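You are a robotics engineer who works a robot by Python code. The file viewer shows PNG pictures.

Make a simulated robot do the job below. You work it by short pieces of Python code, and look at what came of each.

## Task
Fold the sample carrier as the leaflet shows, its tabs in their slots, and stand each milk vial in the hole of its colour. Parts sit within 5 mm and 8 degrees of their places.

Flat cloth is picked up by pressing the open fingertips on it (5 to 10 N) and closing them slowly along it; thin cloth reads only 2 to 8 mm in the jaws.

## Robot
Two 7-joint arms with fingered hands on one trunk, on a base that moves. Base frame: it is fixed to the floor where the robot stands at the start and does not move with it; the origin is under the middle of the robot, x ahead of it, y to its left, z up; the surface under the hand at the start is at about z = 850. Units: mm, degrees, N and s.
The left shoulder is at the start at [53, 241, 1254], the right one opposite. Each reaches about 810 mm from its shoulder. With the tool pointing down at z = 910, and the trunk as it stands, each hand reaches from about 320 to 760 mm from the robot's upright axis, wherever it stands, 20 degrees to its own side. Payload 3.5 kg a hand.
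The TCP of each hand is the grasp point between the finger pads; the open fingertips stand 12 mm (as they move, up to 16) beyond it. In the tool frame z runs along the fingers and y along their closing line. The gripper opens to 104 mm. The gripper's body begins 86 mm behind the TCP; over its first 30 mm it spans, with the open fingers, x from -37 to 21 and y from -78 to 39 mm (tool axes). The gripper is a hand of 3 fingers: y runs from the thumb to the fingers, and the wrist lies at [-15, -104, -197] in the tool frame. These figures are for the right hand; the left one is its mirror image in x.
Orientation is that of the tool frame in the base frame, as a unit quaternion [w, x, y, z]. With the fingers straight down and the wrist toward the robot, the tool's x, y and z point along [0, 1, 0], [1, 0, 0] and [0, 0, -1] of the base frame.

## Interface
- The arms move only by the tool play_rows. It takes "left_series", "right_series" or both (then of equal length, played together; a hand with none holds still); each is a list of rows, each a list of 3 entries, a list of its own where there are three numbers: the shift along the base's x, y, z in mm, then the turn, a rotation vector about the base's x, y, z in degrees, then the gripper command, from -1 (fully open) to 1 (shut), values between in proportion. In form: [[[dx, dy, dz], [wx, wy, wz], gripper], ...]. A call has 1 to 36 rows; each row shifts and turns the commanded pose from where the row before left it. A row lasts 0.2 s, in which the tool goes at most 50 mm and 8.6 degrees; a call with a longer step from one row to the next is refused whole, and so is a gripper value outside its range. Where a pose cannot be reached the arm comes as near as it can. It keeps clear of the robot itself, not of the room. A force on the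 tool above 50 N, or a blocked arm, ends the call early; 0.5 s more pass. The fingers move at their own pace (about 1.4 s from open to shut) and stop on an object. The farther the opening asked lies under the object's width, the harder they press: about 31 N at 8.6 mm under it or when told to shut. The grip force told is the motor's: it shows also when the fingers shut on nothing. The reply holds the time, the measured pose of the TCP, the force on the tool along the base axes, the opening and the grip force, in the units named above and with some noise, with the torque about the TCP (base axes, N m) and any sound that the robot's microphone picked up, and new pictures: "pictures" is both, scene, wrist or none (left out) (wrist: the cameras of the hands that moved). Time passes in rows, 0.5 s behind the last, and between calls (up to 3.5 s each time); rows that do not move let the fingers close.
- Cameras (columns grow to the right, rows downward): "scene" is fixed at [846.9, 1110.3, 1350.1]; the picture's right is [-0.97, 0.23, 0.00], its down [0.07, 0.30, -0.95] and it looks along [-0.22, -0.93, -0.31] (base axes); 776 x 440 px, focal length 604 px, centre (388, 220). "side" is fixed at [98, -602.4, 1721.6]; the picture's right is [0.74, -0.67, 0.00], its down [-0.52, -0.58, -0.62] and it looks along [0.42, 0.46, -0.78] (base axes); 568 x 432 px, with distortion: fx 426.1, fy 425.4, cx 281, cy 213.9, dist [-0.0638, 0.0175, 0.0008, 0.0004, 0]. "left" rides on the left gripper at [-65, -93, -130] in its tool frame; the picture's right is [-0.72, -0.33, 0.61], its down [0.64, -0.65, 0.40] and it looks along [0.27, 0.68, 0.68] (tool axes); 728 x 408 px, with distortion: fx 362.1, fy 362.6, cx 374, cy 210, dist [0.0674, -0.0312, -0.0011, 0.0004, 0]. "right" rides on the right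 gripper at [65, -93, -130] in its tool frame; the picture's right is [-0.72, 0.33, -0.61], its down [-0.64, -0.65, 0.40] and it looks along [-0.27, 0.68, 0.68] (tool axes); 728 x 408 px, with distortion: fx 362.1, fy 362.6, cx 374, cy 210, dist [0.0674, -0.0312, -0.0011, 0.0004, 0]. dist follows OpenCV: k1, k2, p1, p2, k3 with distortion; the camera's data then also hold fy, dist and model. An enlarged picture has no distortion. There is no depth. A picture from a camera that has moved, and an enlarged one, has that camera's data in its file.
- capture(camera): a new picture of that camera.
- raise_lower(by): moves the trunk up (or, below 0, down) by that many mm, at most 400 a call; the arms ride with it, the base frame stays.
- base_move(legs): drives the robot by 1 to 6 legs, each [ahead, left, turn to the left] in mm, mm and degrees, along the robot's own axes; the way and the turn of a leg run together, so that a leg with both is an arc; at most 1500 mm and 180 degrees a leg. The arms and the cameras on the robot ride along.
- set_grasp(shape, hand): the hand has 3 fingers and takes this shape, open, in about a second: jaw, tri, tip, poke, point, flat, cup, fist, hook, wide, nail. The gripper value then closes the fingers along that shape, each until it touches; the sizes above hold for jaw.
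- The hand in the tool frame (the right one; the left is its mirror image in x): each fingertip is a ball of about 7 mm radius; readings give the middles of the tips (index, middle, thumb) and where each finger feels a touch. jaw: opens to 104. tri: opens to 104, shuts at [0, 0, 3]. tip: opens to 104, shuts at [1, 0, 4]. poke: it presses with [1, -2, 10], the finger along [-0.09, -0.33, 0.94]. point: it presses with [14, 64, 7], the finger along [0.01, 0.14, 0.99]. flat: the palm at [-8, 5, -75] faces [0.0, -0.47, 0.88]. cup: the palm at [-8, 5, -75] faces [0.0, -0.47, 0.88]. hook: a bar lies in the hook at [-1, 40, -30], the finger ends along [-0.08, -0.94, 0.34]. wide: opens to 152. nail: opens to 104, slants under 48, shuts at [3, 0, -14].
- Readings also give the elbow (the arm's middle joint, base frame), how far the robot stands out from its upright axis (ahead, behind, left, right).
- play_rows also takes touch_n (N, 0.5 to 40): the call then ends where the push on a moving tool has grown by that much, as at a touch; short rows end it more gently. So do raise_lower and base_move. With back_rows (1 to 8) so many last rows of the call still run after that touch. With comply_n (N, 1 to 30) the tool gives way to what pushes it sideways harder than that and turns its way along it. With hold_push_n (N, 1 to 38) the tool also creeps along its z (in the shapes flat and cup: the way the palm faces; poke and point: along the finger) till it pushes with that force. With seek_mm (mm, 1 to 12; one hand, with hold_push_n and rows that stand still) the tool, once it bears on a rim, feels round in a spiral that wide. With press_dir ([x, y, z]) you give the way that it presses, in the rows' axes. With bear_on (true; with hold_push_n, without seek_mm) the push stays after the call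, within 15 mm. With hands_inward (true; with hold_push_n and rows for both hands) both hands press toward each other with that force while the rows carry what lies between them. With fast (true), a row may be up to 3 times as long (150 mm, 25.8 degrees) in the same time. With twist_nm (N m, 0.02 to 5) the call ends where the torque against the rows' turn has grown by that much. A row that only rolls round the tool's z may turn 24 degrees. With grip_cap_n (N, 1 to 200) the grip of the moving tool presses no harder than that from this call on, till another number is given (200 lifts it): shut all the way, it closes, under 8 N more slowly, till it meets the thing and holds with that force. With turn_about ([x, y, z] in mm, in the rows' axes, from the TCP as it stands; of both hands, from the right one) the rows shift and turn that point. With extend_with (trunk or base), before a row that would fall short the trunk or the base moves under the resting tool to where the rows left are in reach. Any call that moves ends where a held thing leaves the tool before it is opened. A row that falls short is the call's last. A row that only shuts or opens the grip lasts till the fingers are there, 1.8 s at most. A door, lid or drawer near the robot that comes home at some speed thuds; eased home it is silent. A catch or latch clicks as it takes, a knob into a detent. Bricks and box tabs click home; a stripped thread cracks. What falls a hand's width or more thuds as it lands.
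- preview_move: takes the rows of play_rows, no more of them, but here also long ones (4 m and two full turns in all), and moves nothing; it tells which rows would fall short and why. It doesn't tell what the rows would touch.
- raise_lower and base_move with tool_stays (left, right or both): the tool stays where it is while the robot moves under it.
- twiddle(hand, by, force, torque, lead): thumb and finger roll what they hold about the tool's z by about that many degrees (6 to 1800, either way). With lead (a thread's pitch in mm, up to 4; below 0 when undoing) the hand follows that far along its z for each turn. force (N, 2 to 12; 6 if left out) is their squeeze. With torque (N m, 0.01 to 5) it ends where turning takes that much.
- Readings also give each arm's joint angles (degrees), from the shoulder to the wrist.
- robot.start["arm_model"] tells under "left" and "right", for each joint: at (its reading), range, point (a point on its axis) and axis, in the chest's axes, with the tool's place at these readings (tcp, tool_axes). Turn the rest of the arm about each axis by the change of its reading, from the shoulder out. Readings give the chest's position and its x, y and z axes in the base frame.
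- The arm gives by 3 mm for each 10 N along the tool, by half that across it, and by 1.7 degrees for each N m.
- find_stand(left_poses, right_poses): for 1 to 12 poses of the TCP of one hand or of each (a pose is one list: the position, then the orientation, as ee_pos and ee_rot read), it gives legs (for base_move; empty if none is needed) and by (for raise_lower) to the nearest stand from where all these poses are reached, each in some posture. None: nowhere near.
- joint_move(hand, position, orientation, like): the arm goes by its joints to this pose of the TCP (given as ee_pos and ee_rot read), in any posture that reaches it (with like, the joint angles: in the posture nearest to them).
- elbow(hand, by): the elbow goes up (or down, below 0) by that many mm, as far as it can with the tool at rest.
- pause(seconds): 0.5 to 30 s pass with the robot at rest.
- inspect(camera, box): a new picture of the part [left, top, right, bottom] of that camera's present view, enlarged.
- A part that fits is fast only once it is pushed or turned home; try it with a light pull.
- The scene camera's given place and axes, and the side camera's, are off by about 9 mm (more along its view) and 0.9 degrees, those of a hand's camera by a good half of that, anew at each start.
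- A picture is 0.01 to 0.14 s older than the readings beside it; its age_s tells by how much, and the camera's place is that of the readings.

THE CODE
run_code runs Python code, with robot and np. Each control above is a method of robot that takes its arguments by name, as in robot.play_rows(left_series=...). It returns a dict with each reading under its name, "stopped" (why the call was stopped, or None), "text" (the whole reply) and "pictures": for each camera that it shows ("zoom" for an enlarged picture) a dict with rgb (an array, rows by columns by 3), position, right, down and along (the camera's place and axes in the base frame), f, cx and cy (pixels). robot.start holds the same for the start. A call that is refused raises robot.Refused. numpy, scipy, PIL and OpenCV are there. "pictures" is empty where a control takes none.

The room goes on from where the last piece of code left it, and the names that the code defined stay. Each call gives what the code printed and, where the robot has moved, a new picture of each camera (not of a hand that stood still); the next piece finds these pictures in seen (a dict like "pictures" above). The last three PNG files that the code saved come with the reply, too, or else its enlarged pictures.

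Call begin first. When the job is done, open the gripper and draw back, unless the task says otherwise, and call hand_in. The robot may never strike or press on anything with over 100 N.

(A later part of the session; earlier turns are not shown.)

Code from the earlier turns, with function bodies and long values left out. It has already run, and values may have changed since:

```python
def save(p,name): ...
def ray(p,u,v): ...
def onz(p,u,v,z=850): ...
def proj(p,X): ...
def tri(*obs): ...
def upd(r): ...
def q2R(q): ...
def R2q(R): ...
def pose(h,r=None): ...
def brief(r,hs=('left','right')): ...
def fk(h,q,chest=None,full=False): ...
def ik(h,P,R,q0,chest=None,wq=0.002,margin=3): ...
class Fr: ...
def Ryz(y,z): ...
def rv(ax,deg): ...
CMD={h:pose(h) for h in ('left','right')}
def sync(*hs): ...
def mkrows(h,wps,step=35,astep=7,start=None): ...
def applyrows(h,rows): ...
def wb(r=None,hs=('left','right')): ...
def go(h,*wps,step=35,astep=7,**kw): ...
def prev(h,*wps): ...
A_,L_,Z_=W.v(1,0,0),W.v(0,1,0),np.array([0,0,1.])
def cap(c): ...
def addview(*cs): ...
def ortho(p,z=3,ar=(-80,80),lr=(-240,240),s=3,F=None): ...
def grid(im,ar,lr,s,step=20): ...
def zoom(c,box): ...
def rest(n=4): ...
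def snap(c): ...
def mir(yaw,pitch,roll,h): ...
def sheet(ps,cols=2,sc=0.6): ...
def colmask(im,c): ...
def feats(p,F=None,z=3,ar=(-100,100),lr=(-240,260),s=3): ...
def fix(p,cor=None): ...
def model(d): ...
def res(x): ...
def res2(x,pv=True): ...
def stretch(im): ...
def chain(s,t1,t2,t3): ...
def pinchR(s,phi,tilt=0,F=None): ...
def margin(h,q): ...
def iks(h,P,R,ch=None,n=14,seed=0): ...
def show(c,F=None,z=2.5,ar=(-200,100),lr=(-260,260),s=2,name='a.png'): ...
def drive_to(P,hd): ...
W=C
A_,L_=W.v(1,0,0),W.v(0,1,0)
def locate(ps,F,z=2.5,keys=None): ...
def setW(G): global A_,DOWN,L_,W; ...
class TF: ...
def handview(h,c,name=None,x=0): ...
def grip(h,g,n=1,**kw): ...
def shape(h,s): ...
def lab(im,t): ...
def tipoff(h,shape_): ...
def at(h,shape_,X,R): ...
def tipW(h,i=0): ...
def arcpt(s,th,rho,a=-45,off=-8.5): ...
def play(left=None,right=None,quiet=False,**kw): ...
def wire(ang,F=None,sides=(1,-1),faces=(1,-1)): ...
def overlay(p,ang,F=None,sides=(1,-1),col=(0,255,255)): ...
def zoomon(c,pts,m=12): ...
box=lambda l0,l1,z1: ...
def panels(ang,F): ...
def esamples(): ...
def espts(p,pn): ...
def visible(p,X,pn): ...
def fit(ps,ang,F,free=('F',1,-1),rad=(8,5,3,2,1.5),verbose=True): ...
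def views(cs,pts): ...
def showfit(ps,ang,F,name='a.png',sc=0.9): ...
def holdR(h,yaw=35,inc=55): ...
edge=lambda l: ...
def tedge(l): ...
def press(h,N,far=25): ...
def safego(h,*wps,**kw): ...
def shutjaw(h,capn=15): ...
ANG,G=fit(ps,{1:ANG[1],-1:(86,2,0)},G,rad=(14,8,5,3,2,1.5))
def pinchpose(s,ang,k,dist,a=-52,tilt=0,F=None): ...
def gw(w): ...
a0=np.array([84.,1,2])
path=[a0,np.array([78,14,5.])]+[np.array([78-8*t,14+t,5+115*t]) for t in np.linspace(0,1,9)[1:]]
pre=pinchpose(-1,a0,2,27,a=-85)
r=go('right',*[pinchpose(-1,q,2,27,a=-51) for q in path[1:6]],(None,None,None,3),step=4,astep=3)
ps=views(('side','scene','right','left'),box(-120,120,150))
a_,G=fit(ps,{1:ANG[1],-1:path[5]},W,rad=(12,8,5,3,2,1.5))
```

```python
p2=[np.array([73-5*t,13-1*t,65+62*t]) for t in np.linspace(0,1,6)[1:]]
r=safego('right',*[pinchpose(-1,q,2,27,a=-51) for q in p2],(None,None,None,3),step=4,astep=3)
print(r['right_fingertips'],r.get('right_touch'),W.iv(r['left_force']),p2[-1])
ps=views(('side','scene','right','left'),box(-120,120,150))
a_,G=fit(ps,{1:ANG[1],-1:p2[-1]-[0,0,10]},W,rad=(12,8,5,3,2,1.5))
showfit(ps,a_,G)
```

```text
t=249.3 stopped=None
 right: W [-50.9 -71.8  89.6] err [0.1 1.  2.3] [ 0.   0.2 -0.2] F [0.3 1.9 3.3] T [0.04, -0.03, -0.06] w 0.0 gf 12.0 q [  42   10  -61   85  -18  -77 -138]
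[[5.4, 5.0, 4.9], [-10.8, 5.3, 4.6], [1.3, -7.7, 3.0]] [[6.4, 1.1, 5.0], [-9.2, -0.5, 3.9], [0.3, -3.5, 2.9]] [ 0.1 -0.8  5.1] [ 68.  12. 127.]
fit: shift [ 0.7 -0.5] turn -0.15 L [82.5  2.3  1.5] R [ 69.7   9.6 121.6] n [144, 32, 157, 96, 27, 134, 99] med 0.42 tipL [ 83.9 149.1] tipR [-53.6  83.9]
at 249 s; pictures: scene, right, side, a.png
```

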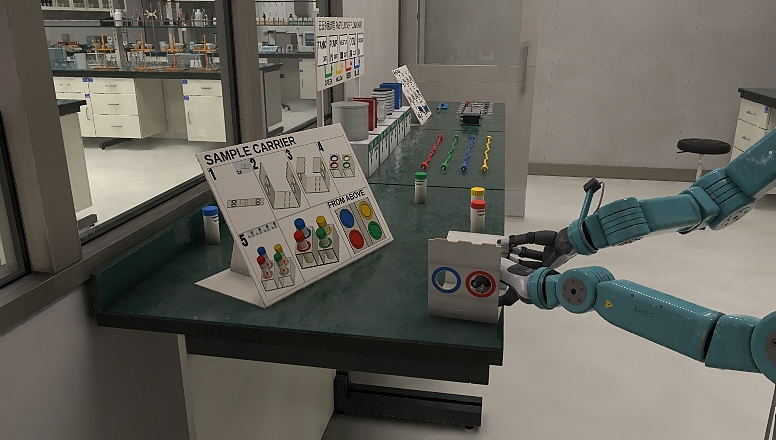

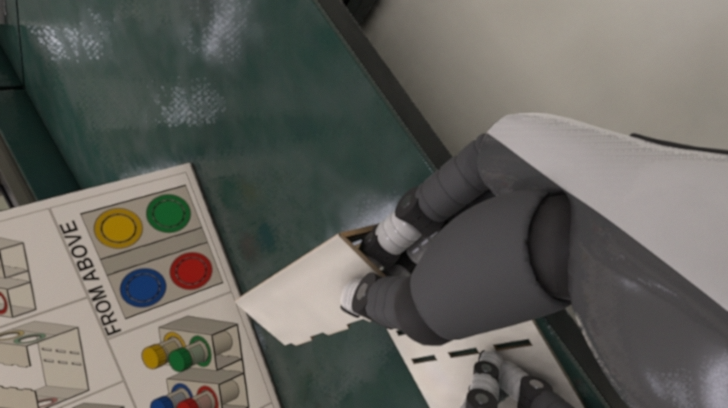

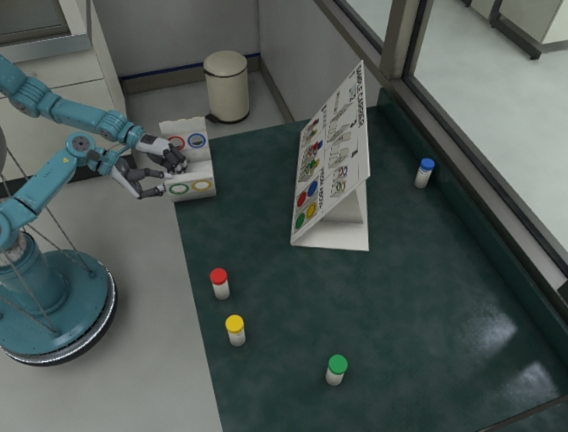

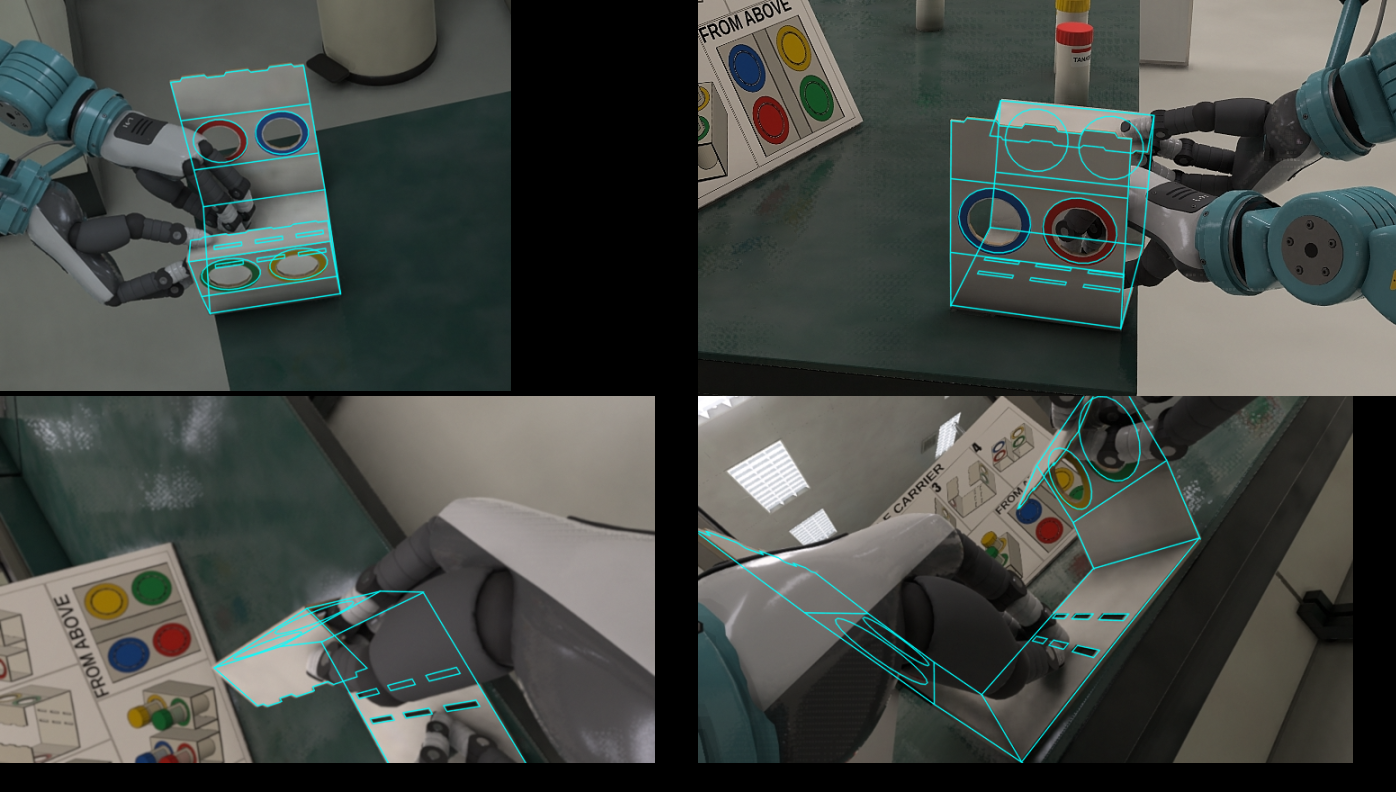

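```python
r=safego('right',pinchpose(-1,[75,10,108],2,27,a=-51),pinchpose(-1,[81,7,90],2,27,a=-51),(None,None,None,2),step=4,astep=3)
r=grip('right',gw(26),3,quiet=True)
go('right',(CMD['right'][0]-45*A_,None),(None,None,None,2),step=8)
ps=views(('side','scene','right','left'),box(-120,120,150))
ANG,G=fit(ps,{1:ANG[1],-1:(82,4,90)},W,rad=(12,8,5,3,2,1.5))
showfit(ps,ANG,G)
```

```text
t=251.8 stopped=None
 right: W [-51.2 -51.5 102.6] err [-0.2  0.5 -1.5] [-0.  -0.  -0.2] F [1.  0.6 0.3] T [0.03, 0.02, -0.03] w 0.0 gf 11.9 q [  37   11  -50   93   -6  -67 -130]
t=255.3 stopped=None
 right: W [-97.6 -50.4 103.8] err [-1.6  1.7 -0.3] [-0.  -0.1 -0.1] F [ 0.3 -0.3  0.2] T [0.01, -0.04, 0.0] w 24.8 gf 0.0 q [  31   14  -51  104   -9  -72 -128]
fit: shift [ 0.1 -1.2] turn -1.05 L [81.7  3.2  2. ] R [84.3  0.3 83. ] n [143, 32, 183, 93, 43, 212, 126] med 0.50 tipL [ 84.1 149. ] tipR [-35.2 113.4]
at 255 s; pictures: scene, right, side, a.png
```

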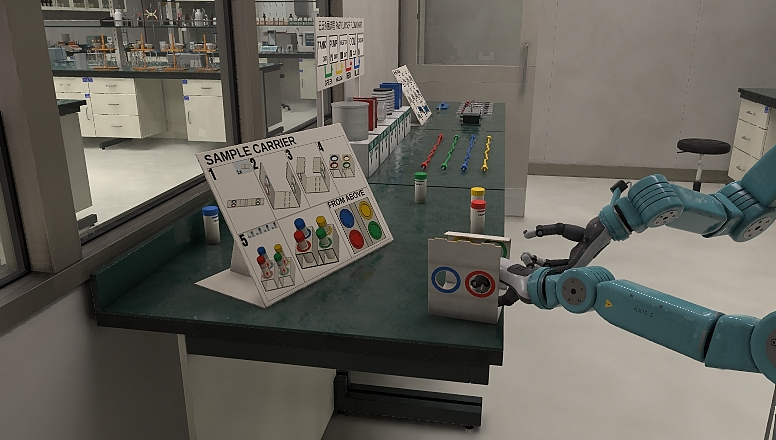

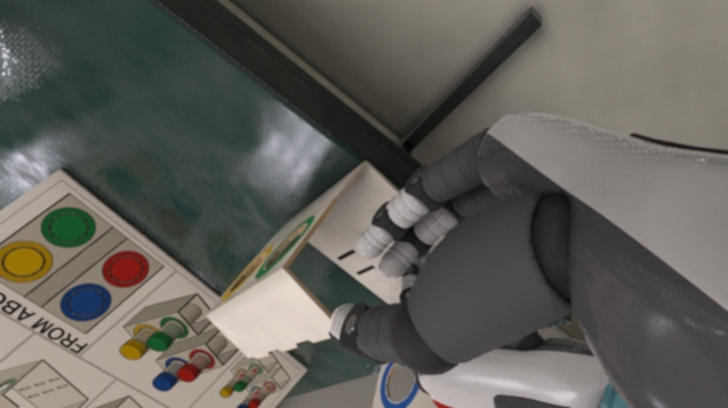

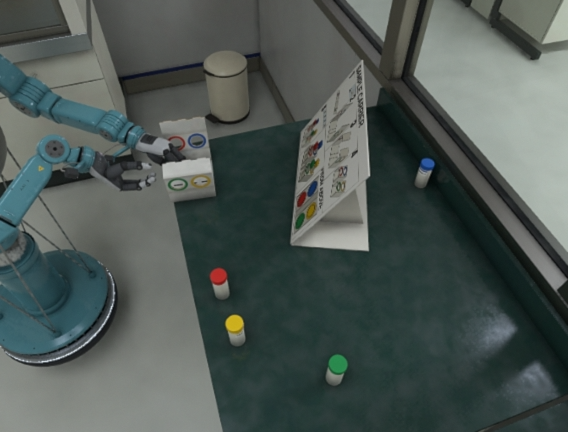

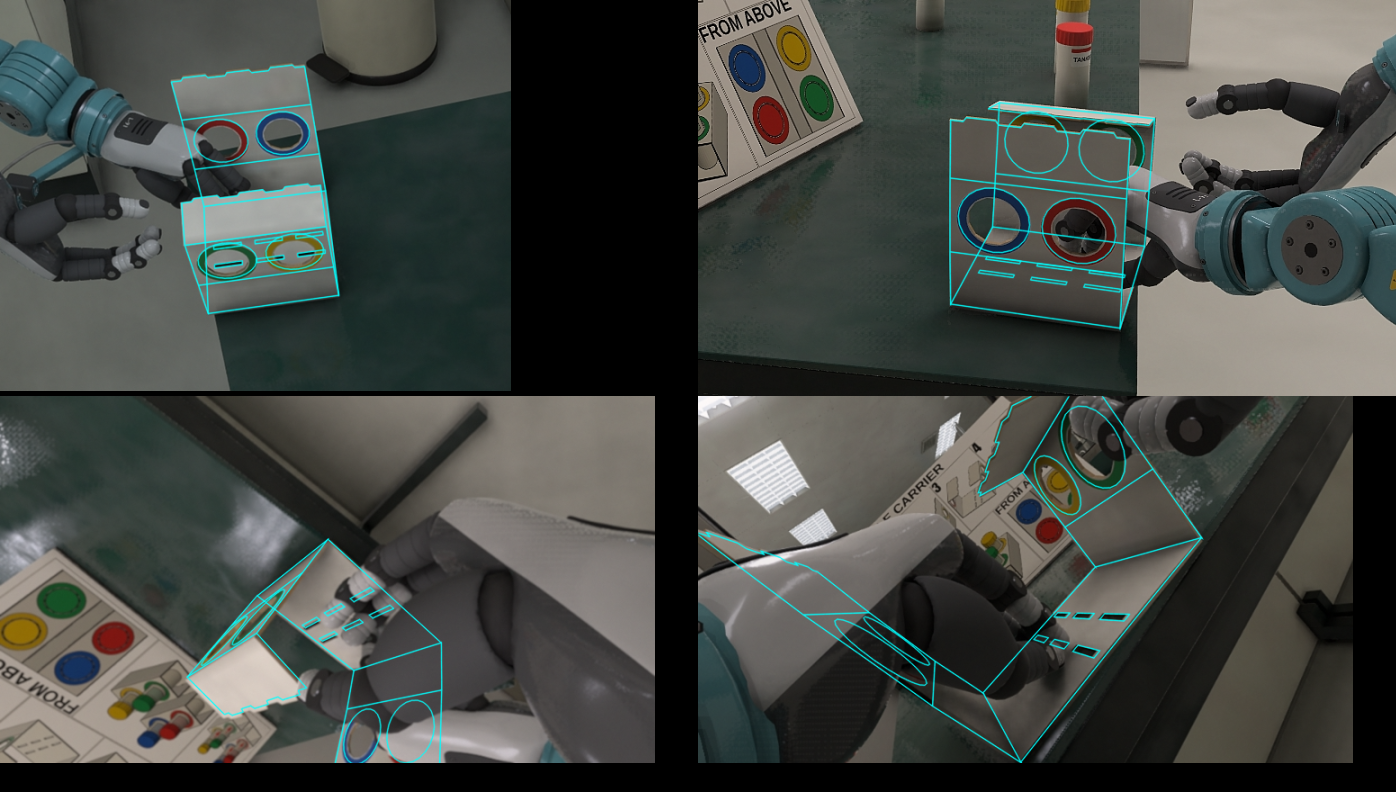

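```python
setW(G)
HR=holdR('right',30,45)
safego('right',(W.p(-130,-110,130),pinchR(-1,140,10)),(W.p(-130,-190,140),pinchR(-1,110,50)),(W.p(-140,-130,100),HR),step=25)
go('left',(CMD['left'][0]+10*Z_,None),step=3,quiet=True)
safego('left',(W.p(-90,58,35),None),(W.p(-130,130,100),None),(W.p(-130,190,140),pinchR(1,110,50)),(W.p(-110,100,130),pinchR(1,87)),step=20)
r=grip('left',gw(30),4,quiet=True); print(r['left_fingertips'])
r=grip('right',0.5,2,quiet=True); r=grip('right',1,3,quiet=True,grip_cap_n=15); print(r['right_fingertips'])
safego('right',(W.p(-100,-62,30),HR),step=20)
ps=views(('side','scene','right','left'),box(-120,120,150))
ANG,G=fit(ps,ANG,W)
showfit(ps,ANG,G)
```

```text
t=261.1 stopped=None
 right: W [-139.9 -129.4   98.5] err [ 0.1  0.6 -1.5] [ 0.1  0.  -0. ] F [0.1 0.6 0. ] T [-0.02, 0.02, -0.01] w 24.8 gf 0.1 q [  6  13  -3 108  64 -37 -48]
t=268.9 stopped=None
 left: W [-108.5  100.4  129.9] err [ 1.5  0.4 -0.1] [-0.3 -0.1 -0.1] F [ 0.3  1.  -0.3] T [0.04, 0.01, -0.03] w 0.1 gf 14.7 q [ 13  25 -38 108 -36 -11 -28]
[[-6.6, 21.8, 4.4], [11.2, 21.6, 4.6], [0.2, -22.4, 2.5]]
[[8.6, 0.6, 3.0], [-10.5, 1.3, 2.6], [-1.0, -1.5, 1.5]]
t=274.7 stopped=None
 right: W [-99.5 -62.4  29. ] err [ 0.5 -0.4 -1. ] [-0.   0.   0.1] F [-0.2 -0.6  0.1] T [0.02, 0.0, -0.03] w 0.0 gf 15.1 q [ 14  13 -20  87  73 -18 -59]
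fit: shift [-0.7  2.1] turn -0.22 L [85.9 -1.9  2. ] R [80.6  4.6 81.4] n [160, 67, 349, 135, 39, 200, 118] med 0.54 tipL [ 82.3 149.3] tipR [-37.7 113.8]
at 275 s; pictures: scene, right, left, side, a.png
```

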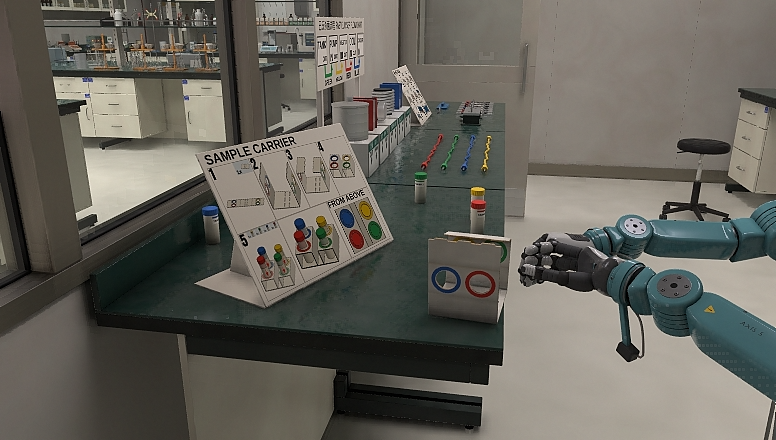

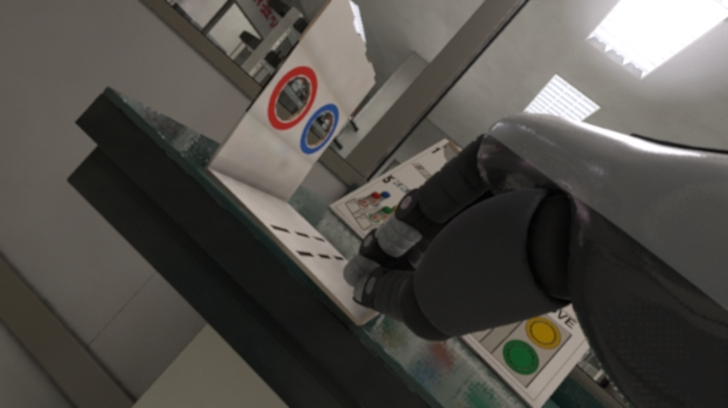

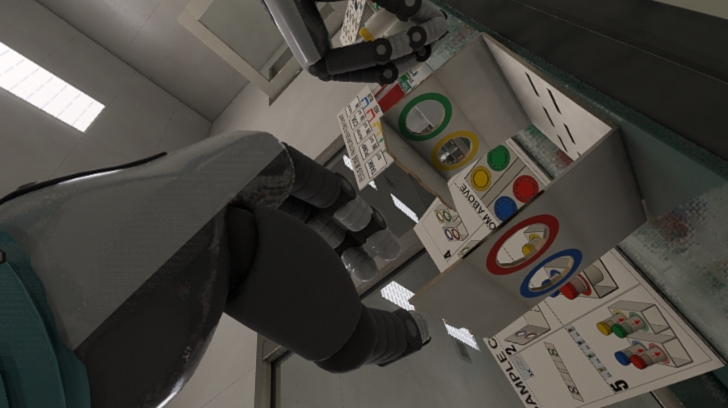

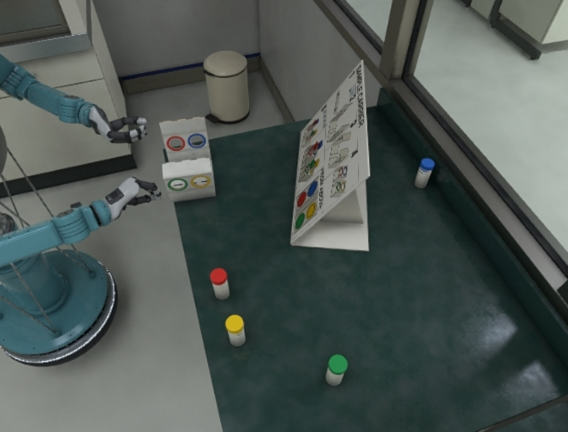

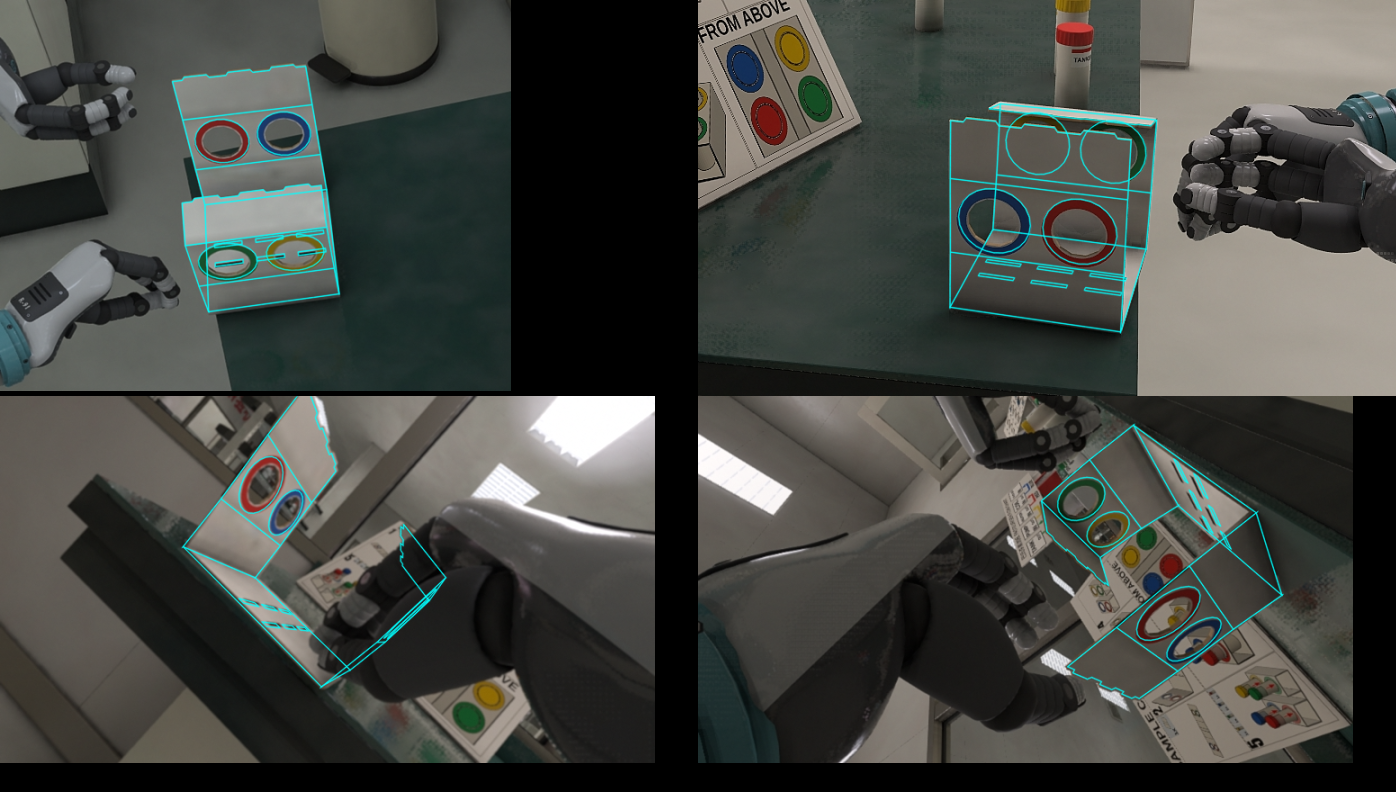

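```python
setW(G)
HR=holdR('right',25,45)
safego('right',(W.p(-80,-53,22),HR),(W.p(-35,-32,19),HR),step=8,quiet=True)
press('right',5,far=15)
a0=np.array([84.,1,1])
path=[a0,np.array([79,11,5.])]+[np.array([79-11*t,11+t,5+123*t]) for t in np.linspace(0,1,9)[1:]]
prev('left',pinchpose(1,a0,2,27,a=-95),*[pinchpose(1,q,2,27) for q in path])
go('left',pinchpose(1,a0,2,27,a=-95),step=25,quiet=True)
go('left',pinchpose(1,a0,2,27,a=-51),(None,None,None,2),step=10)
r=grip('left',gw(14),2,quiet=True); r=grip('left',1,3,grip_cap_n=12); print(r['left_fingertips'],r.get('left_touch'))
ps=views(('side','scene','right','left'),box(-120,120,150))
a_,G=fit(ps,ANG,W)
showfit(ps,a_,G)
```

```text
>> ["stopped in row 4 (right hand): the force on the tool changed by as much as was asked; the commanded pose now lies on the row's line, as far along as the tool got"]
touch at [-34.6 -30.4  13.6] None
t=281.3 stopped=None
 right: W [-33.8 -32.   13. ] err [ 0.8 -1.5  1.9] [0.1 0.  0.1] F [-1.2  0.1  5.1] T [0.02, 0.02, -0.01] w 0.0 gf 15.3 q [ 31  12 -40  67  80   1 -55]
[[6.3, 3.6, 3.5], [-11.2, 2.1, 3.8], [-1.8, -2.1, 0.8]] None
left preview: every row is in reach
left fingertips at the last pose, as now bent (base frame): [[465.0, 267.0, 920.0], [457.0, 254.0, 913.0], [451.0, 245.0, 957.0]]
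t=283.5 stopped=None
 left: W [-51.4  80.4 131.1] err [-0.4 -1.2  0.9] [-0.3  0.2  0.3] F [-0.6 -0.7 -0.4] T [-0.01, -0.03, 0.02] w 29.0 gf 0.2 q [ 23  19 -39  94 -34  -7 -26]
t=286.5 stopped=None
 left: W [-51.4  80.3 131.4] err [-0.4 -1.3  1.2] [-0.3  0.2  0.1] F [-0.3  0.4  0.5] T [-0.01, 0.01, -0.04] w 2.2 gf 11.7 q [ 23  19 -39  94 -34  -7 -26]
[[-6.8, 4.0, 3.1], [11.5, 4.5, 4.1], [0.8, -8.9, 2.2]] [[-6.9, -0.2, 3.0], [11.2, 0.3, 3.9], [0.5, -2.7, 2.2]]
fit: shift [0.6 0.1] turn 0.30 L [85.8 -1.3  0.4] R [79.4  6.1 81.1] n [111, 59, 312, 87, 34, 160, 100] med 0.44 tipL [ 82.9 149.2] tipR [-38.3 113.7]
at 287 s; pictures: scene, right, left, side, a.png
```

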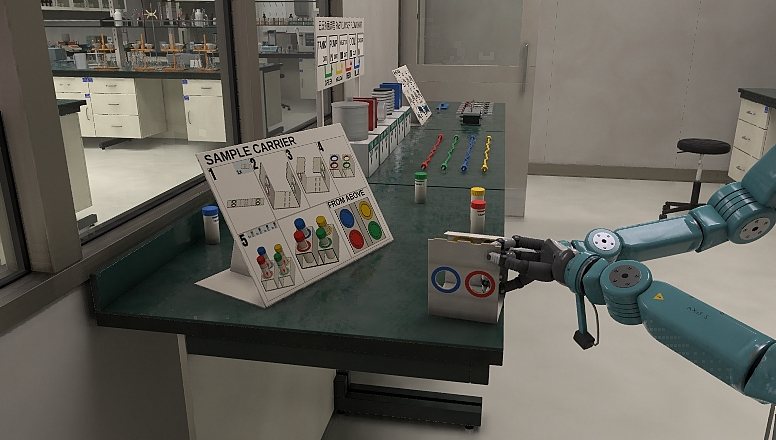

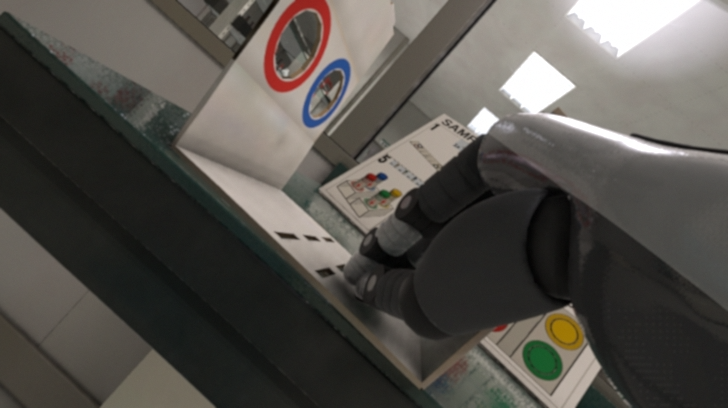

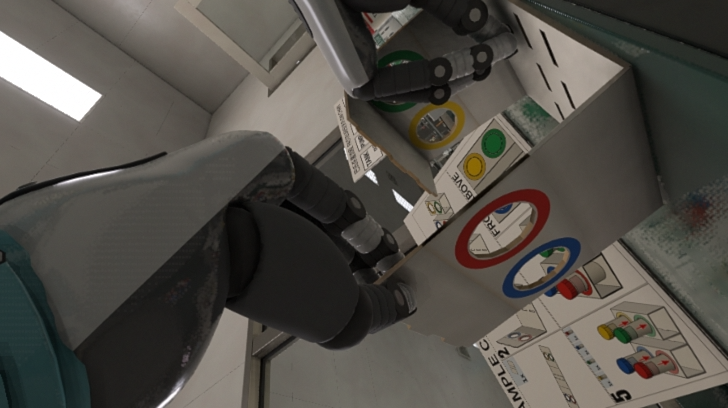

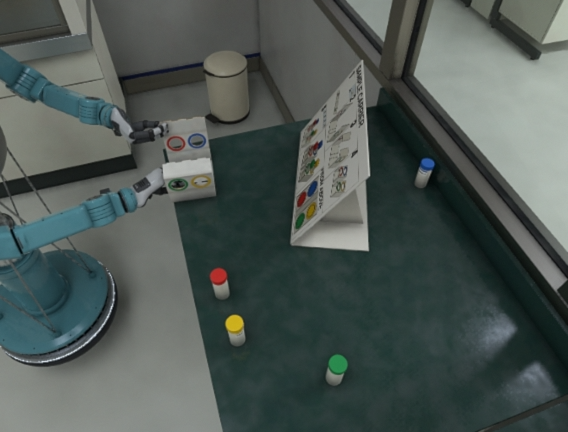

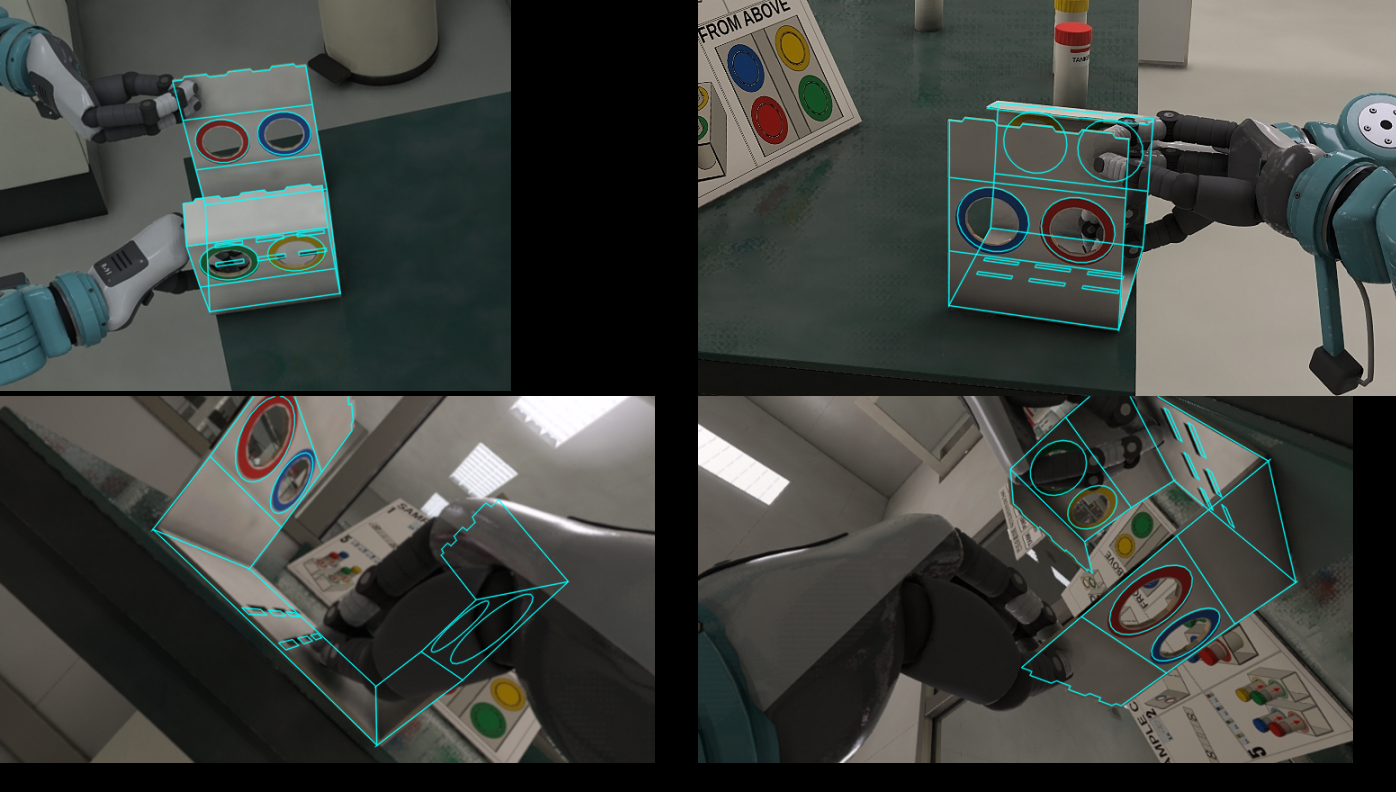

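```python
r=go('left',*[pinchpose(1,q,2,27,a=-51) for q in path[1:6]],(None,None,None,3),step=4,astep=3)
print(r['left_fingertips'],r.get('left_touch'),W.iv(r['right_force']),path[5])
if np.linalg.norm(r['left_force'])<9:
    r=go('left',*[pinchpose(1,q,2,27,a=-51) for q in path[6:]],(None,None,None,3),step=4,astep=3)
    print(r['left_fingertips'],r.get('left_touch'),W.iv(r['right_force']),path[-1])
ps=views(('side','scene','right','left'),box(-120,120,150))
a_,G=fit(ps,{-1:ANG[-1],1:path[-1]-[0,0,6]},W,rad=(12,8,5,3,2,1.5))
showfit(ps,a_,G)
```

```text
t=291.8 stopped=None
 left: W [-51.2  65.6 116.8] err [-0.2  1.5  2.2] [-0.4 -0.1 -0.2] F [ 0.3 -0.4  3.2] T [-0.0, -0.04, 0.0] w 1.0 gf 12.3 q [ 63  24 -86  98   4 -61 -69]
[[-5.7, 5.8, 3.1], [11.2, 4.4, 4.1], [-0.2, -8.4, 2.5]] [[-6.3, -0.7, 3.5], [10.2, -1.5, 4.6], [1.0, -4.3, 2.2]] [ 0.4 -0.3  3.1] [73.5 11.5 66.5]
t=296.5 stopped=None
 left: W [-50.7  72.6  90. ] err [ 0.3 -0.4  3.1] [-0.5 -0.1  0.2] F [ 0.7 -0.9  3.9] T [-0.11, 0.01, 0.11] w 2.6 gf 12.1 q [  70    4 -102   76   12  -90 -101]
[[-5.7, 5.8, 3.1], [11.6, 3.0, 3.0], [-0.4, -8.9, 2.2]] [[-5.8, 0.8, 3.2], [9.7, -1.8, 3.0], [-0.2, -3.3, 2.5]] [0.2 0.2 3.2] [ 68.  12. 128.]
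fit: shift [ 0.7 -0.8] turn -0.10 L [ 65.2  16.1 116.3] R [80.8  4.4 81.9] n [108, 49, 167, 121, 34, 148, 74] med 0.41 tipL [53.9 85.4] tipR [-37.5 113.5]
at 297 s; pictures: scene, left, side, a.png
```

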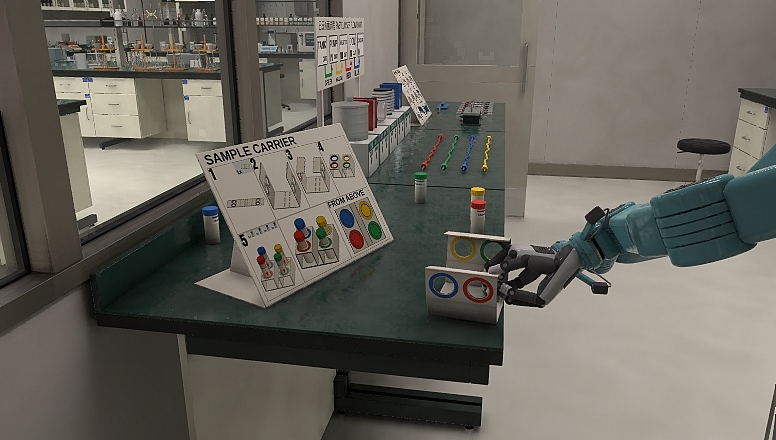

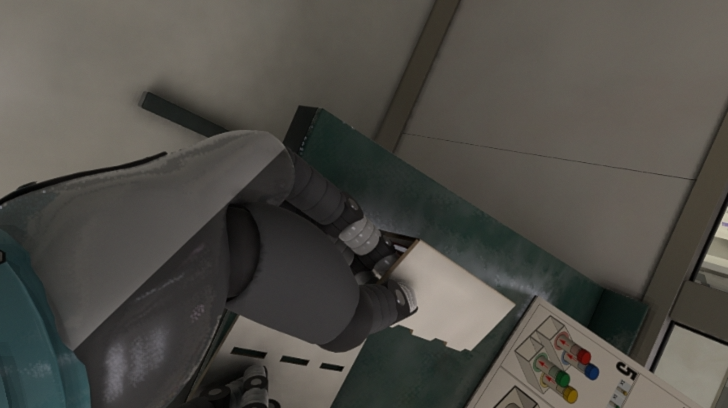

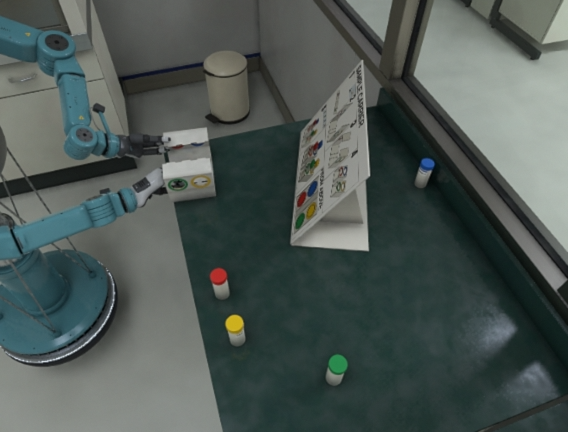

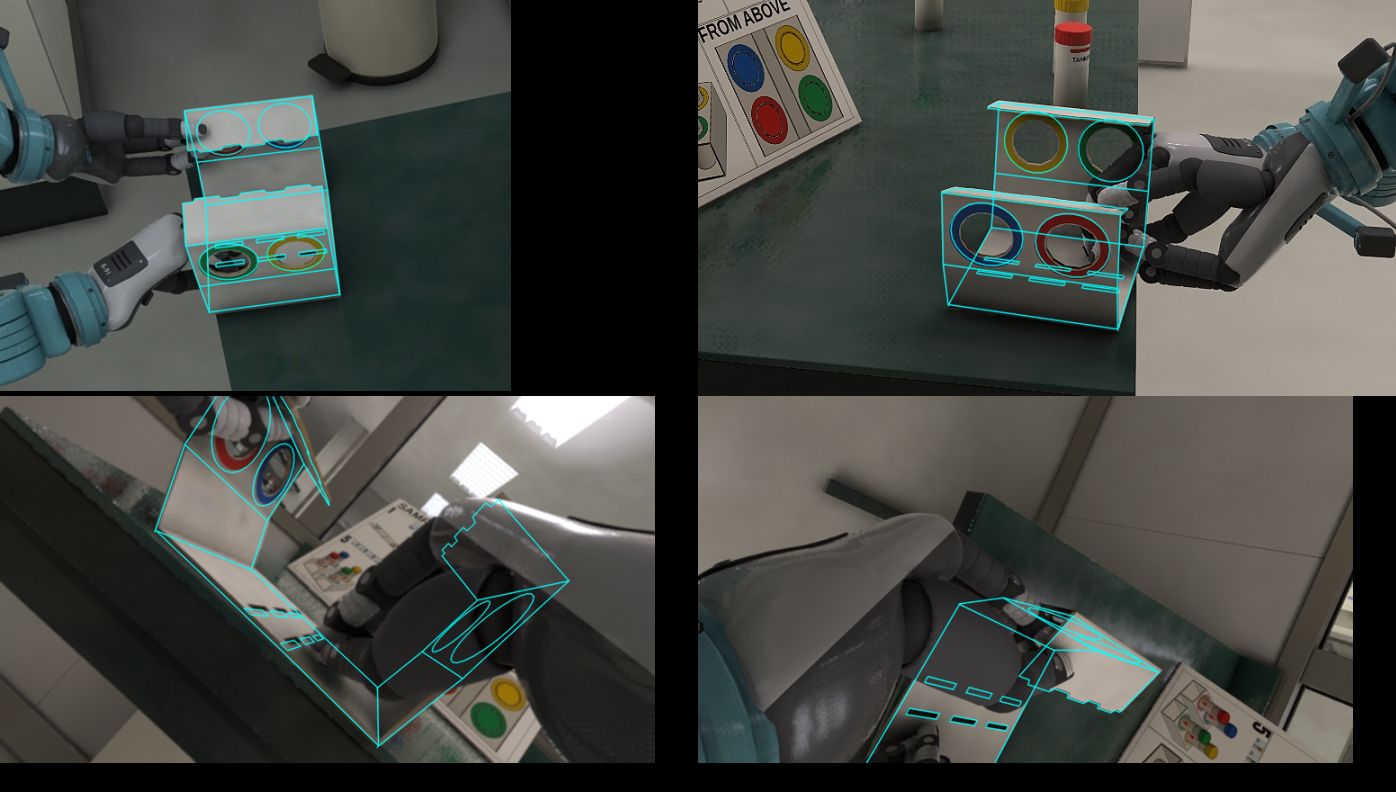

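```python
r=safego('left',pinchpose(1,[68,11,137],2,27,a=-51),(None,None,None,3),step=4,astep=3)
ps=views(('side','scene','right','left'),box(-120,120,150))
a_,G=fit(ps,{-1:ANG[-1],1:a_[1]+[0,0,7]},W)
r=safego('left',pinchpose(1,[75,9,112],2,27,a=-51),pinchpose(1,[82,4,87],2,27,a=-51),(None,None,None,2),step=4,astep=3)
r=grip('left',gw(26),3,quiet=True)
go('left',(CMD['left'][0]-45*A_,None),(None,None,None,2),step=8)
ps=views(('side','scene','right','left'),box(-120,120,150))
ANG,G=fit(ps,{-1:ANG[-1],1:(83,3,83)},W,rad=(12,8,5,3,2,1.5))
showfit(ps,ANG,G)
```

```text
t=298.0 stopped=None
 left: W [-51.5  75.1  85.4] err [-0.5 -0.9  1.9] [-0.6 -0.1  0.5] F [ 1.4 -2.4  3.4] T [-0.2, -0.0, 0.08] w 1.6 gf 11.3 q [  70    2 -105   72   12  -93 -105]
fit: shift [-0.3 -1.1] turn -1.07 L [ 58.6  25.7 118. ] R [81.8  3.3 81.8] n [126, 51, 157, 122, 27, 145, 75] med 0.39 tipL [56.7 79.7] tipR [-36.7 113.7]
t=301.5 stopped=None
 left: W [-51.6  53.1 107.7] err [-0.6 -0.4  1.2] [-0.4 -0.1 -0.2] F [-0.5 -0.4 -0.6] T [-0.02, 0.06, -0.03] w 0.9 gf 12.3 q [ 68  15 -92  90   9 -74 -82]
t=305.0 stopped=None
 left: W [-96.1  52.9 108.9] err [-0.1 -0.5  2.4] [-0.3 -0.1  0. ] F [-0.1  0.2  0.1] T [0.02, 0.01, 0.0] w 25.7 gf 0.0 q [ 66  16 -93 100   6 -82 -79]
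fit: shift [ 0.1 -2.3] turn -0.61 L [79.1  9.6 79.2] R [82.8  2.3 81.8] n [134, 61, 257, 129, 25, 147, 120] med 0.37 tipL [ 35.  112.8] tipR [-35.8 113.8]
at 305 s; pictures: scene, left, side, a.png
```

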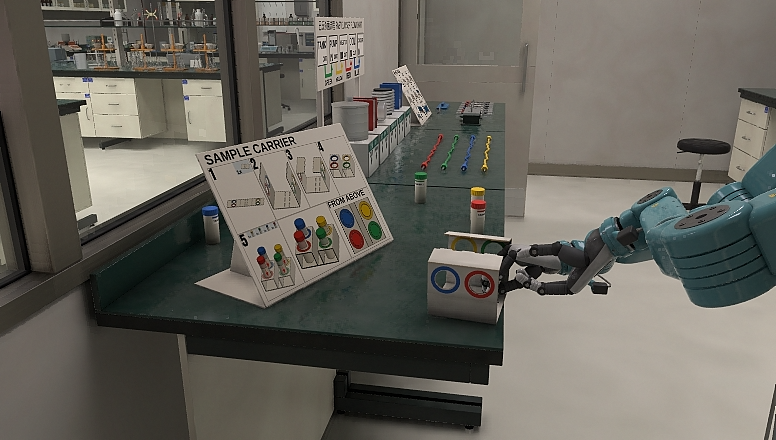

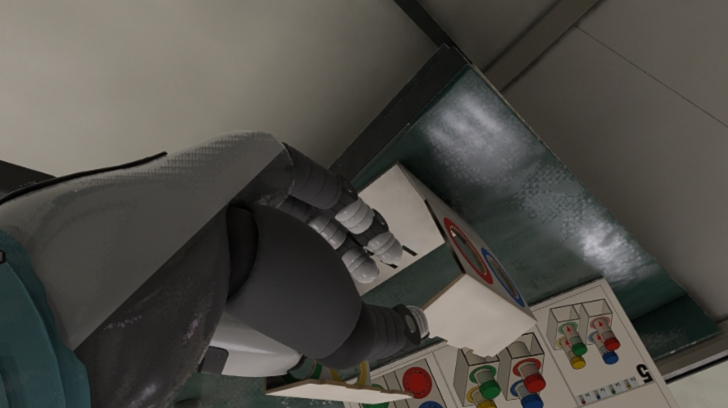

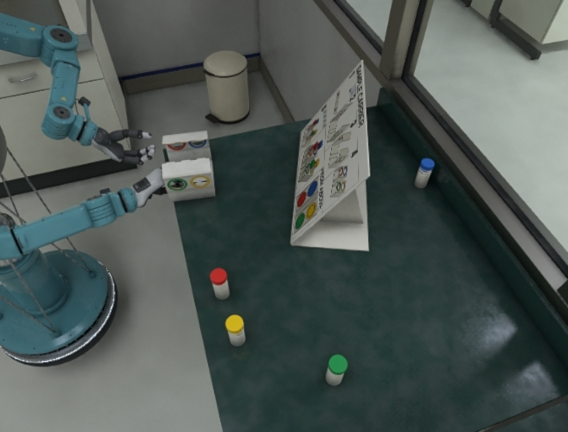

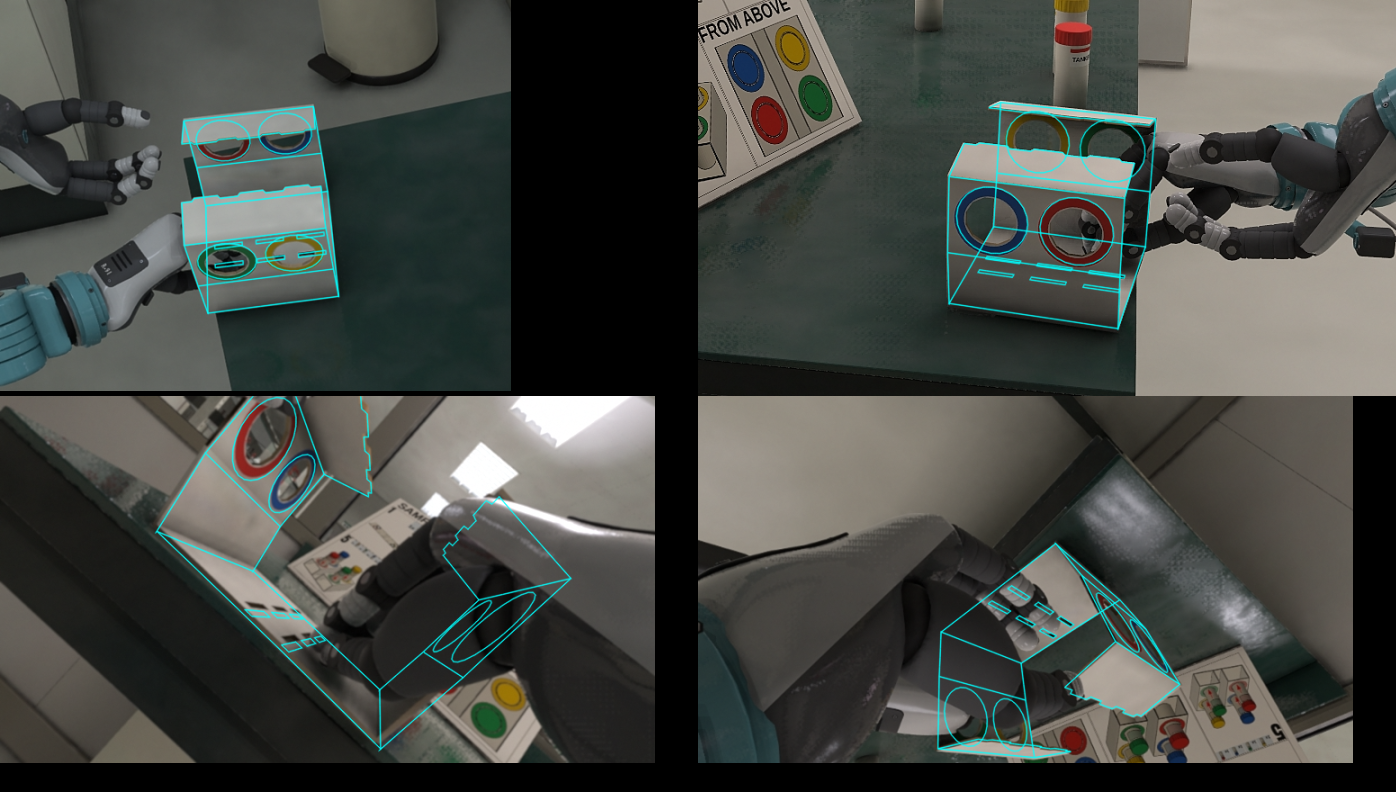

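```python
z1=zoom('right',[150,20,430,290]); z2=zoom('left',[330,140,560,370])
save(np.hstack([z1['rgb'][:,130:600],overlay(z1,ANG,G)[:,130:600]]),'a.png')
save(np.hstack([z2['rgb'][:,130:600],overlay(z2,ANG,G)[:,130:600]]),'b.png')
z3=zoom('right',[160,120,220,170]); save(z3,'c.png')
for p in ps: print(p['cam']); fit([p],ANG,G,free=('F',))
wb()
```

```text
side
fit: shift [ 0.2 -0. ] turn -0.13 L [79.1  9.6 79.2] R [82.8  2.3 81.8] n [28, 16, 49, 41, 12, 86, 41] med 0.28 tipL [ 35.  112.8] tipR [-35.8 113.8]
scene
fit: shift [-0.4  0.8] turn -0.10 L [79.1  9.6 79.2] R [82.8  2.3 81.8] n [33, 18, 89, 41, 6, 39, 32] med 0.34 tipL [ 35.  112.8] tipR [-35.8 113.8]
right
fit: shift [-1.   2.1] turn -0.90 L [79.1  9.6 79.2] R [82.8  2.3 81.8] n [22, 19, 57, 4, 8, 0, 6] med 0.33 tipL [ 35.  112.8] tipR [-35.8 113.8]
left
fit: shift [ 1.1 -0.4] turn 0.02 L [79.1  9.6 79.2] R [82.8  2.3 81.8] n [53, 19, 74, 37, 0, 20, 41] med 0.32 tipL [ 35.  112.8] tipR [-35.8 113.8]
t=305.0 stopped=None
 left: W [-96.1  52.9 108.9] err [-0.1 -0.5  2.4] [-0.3 -0.1  0. ] F [-0.1  0.2  0.1] T [0.02, 0.01, 0.0] w 25.7 gf 0.0 q [ 66  16 -93 100   6 -82 -79]
 right: W [-33.4 -30.6  12.2] err [ 1.3 -0.2  1.1] [0.1 0.  0.1] F [1.4 0.2 3.4] T [0.01, -0.0, 0.01] w 0.0 gf 14.9 q [ 31  12 -40  67  80   1 -55]
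at 305 s; pictures: a.png, b.png, c.png
```

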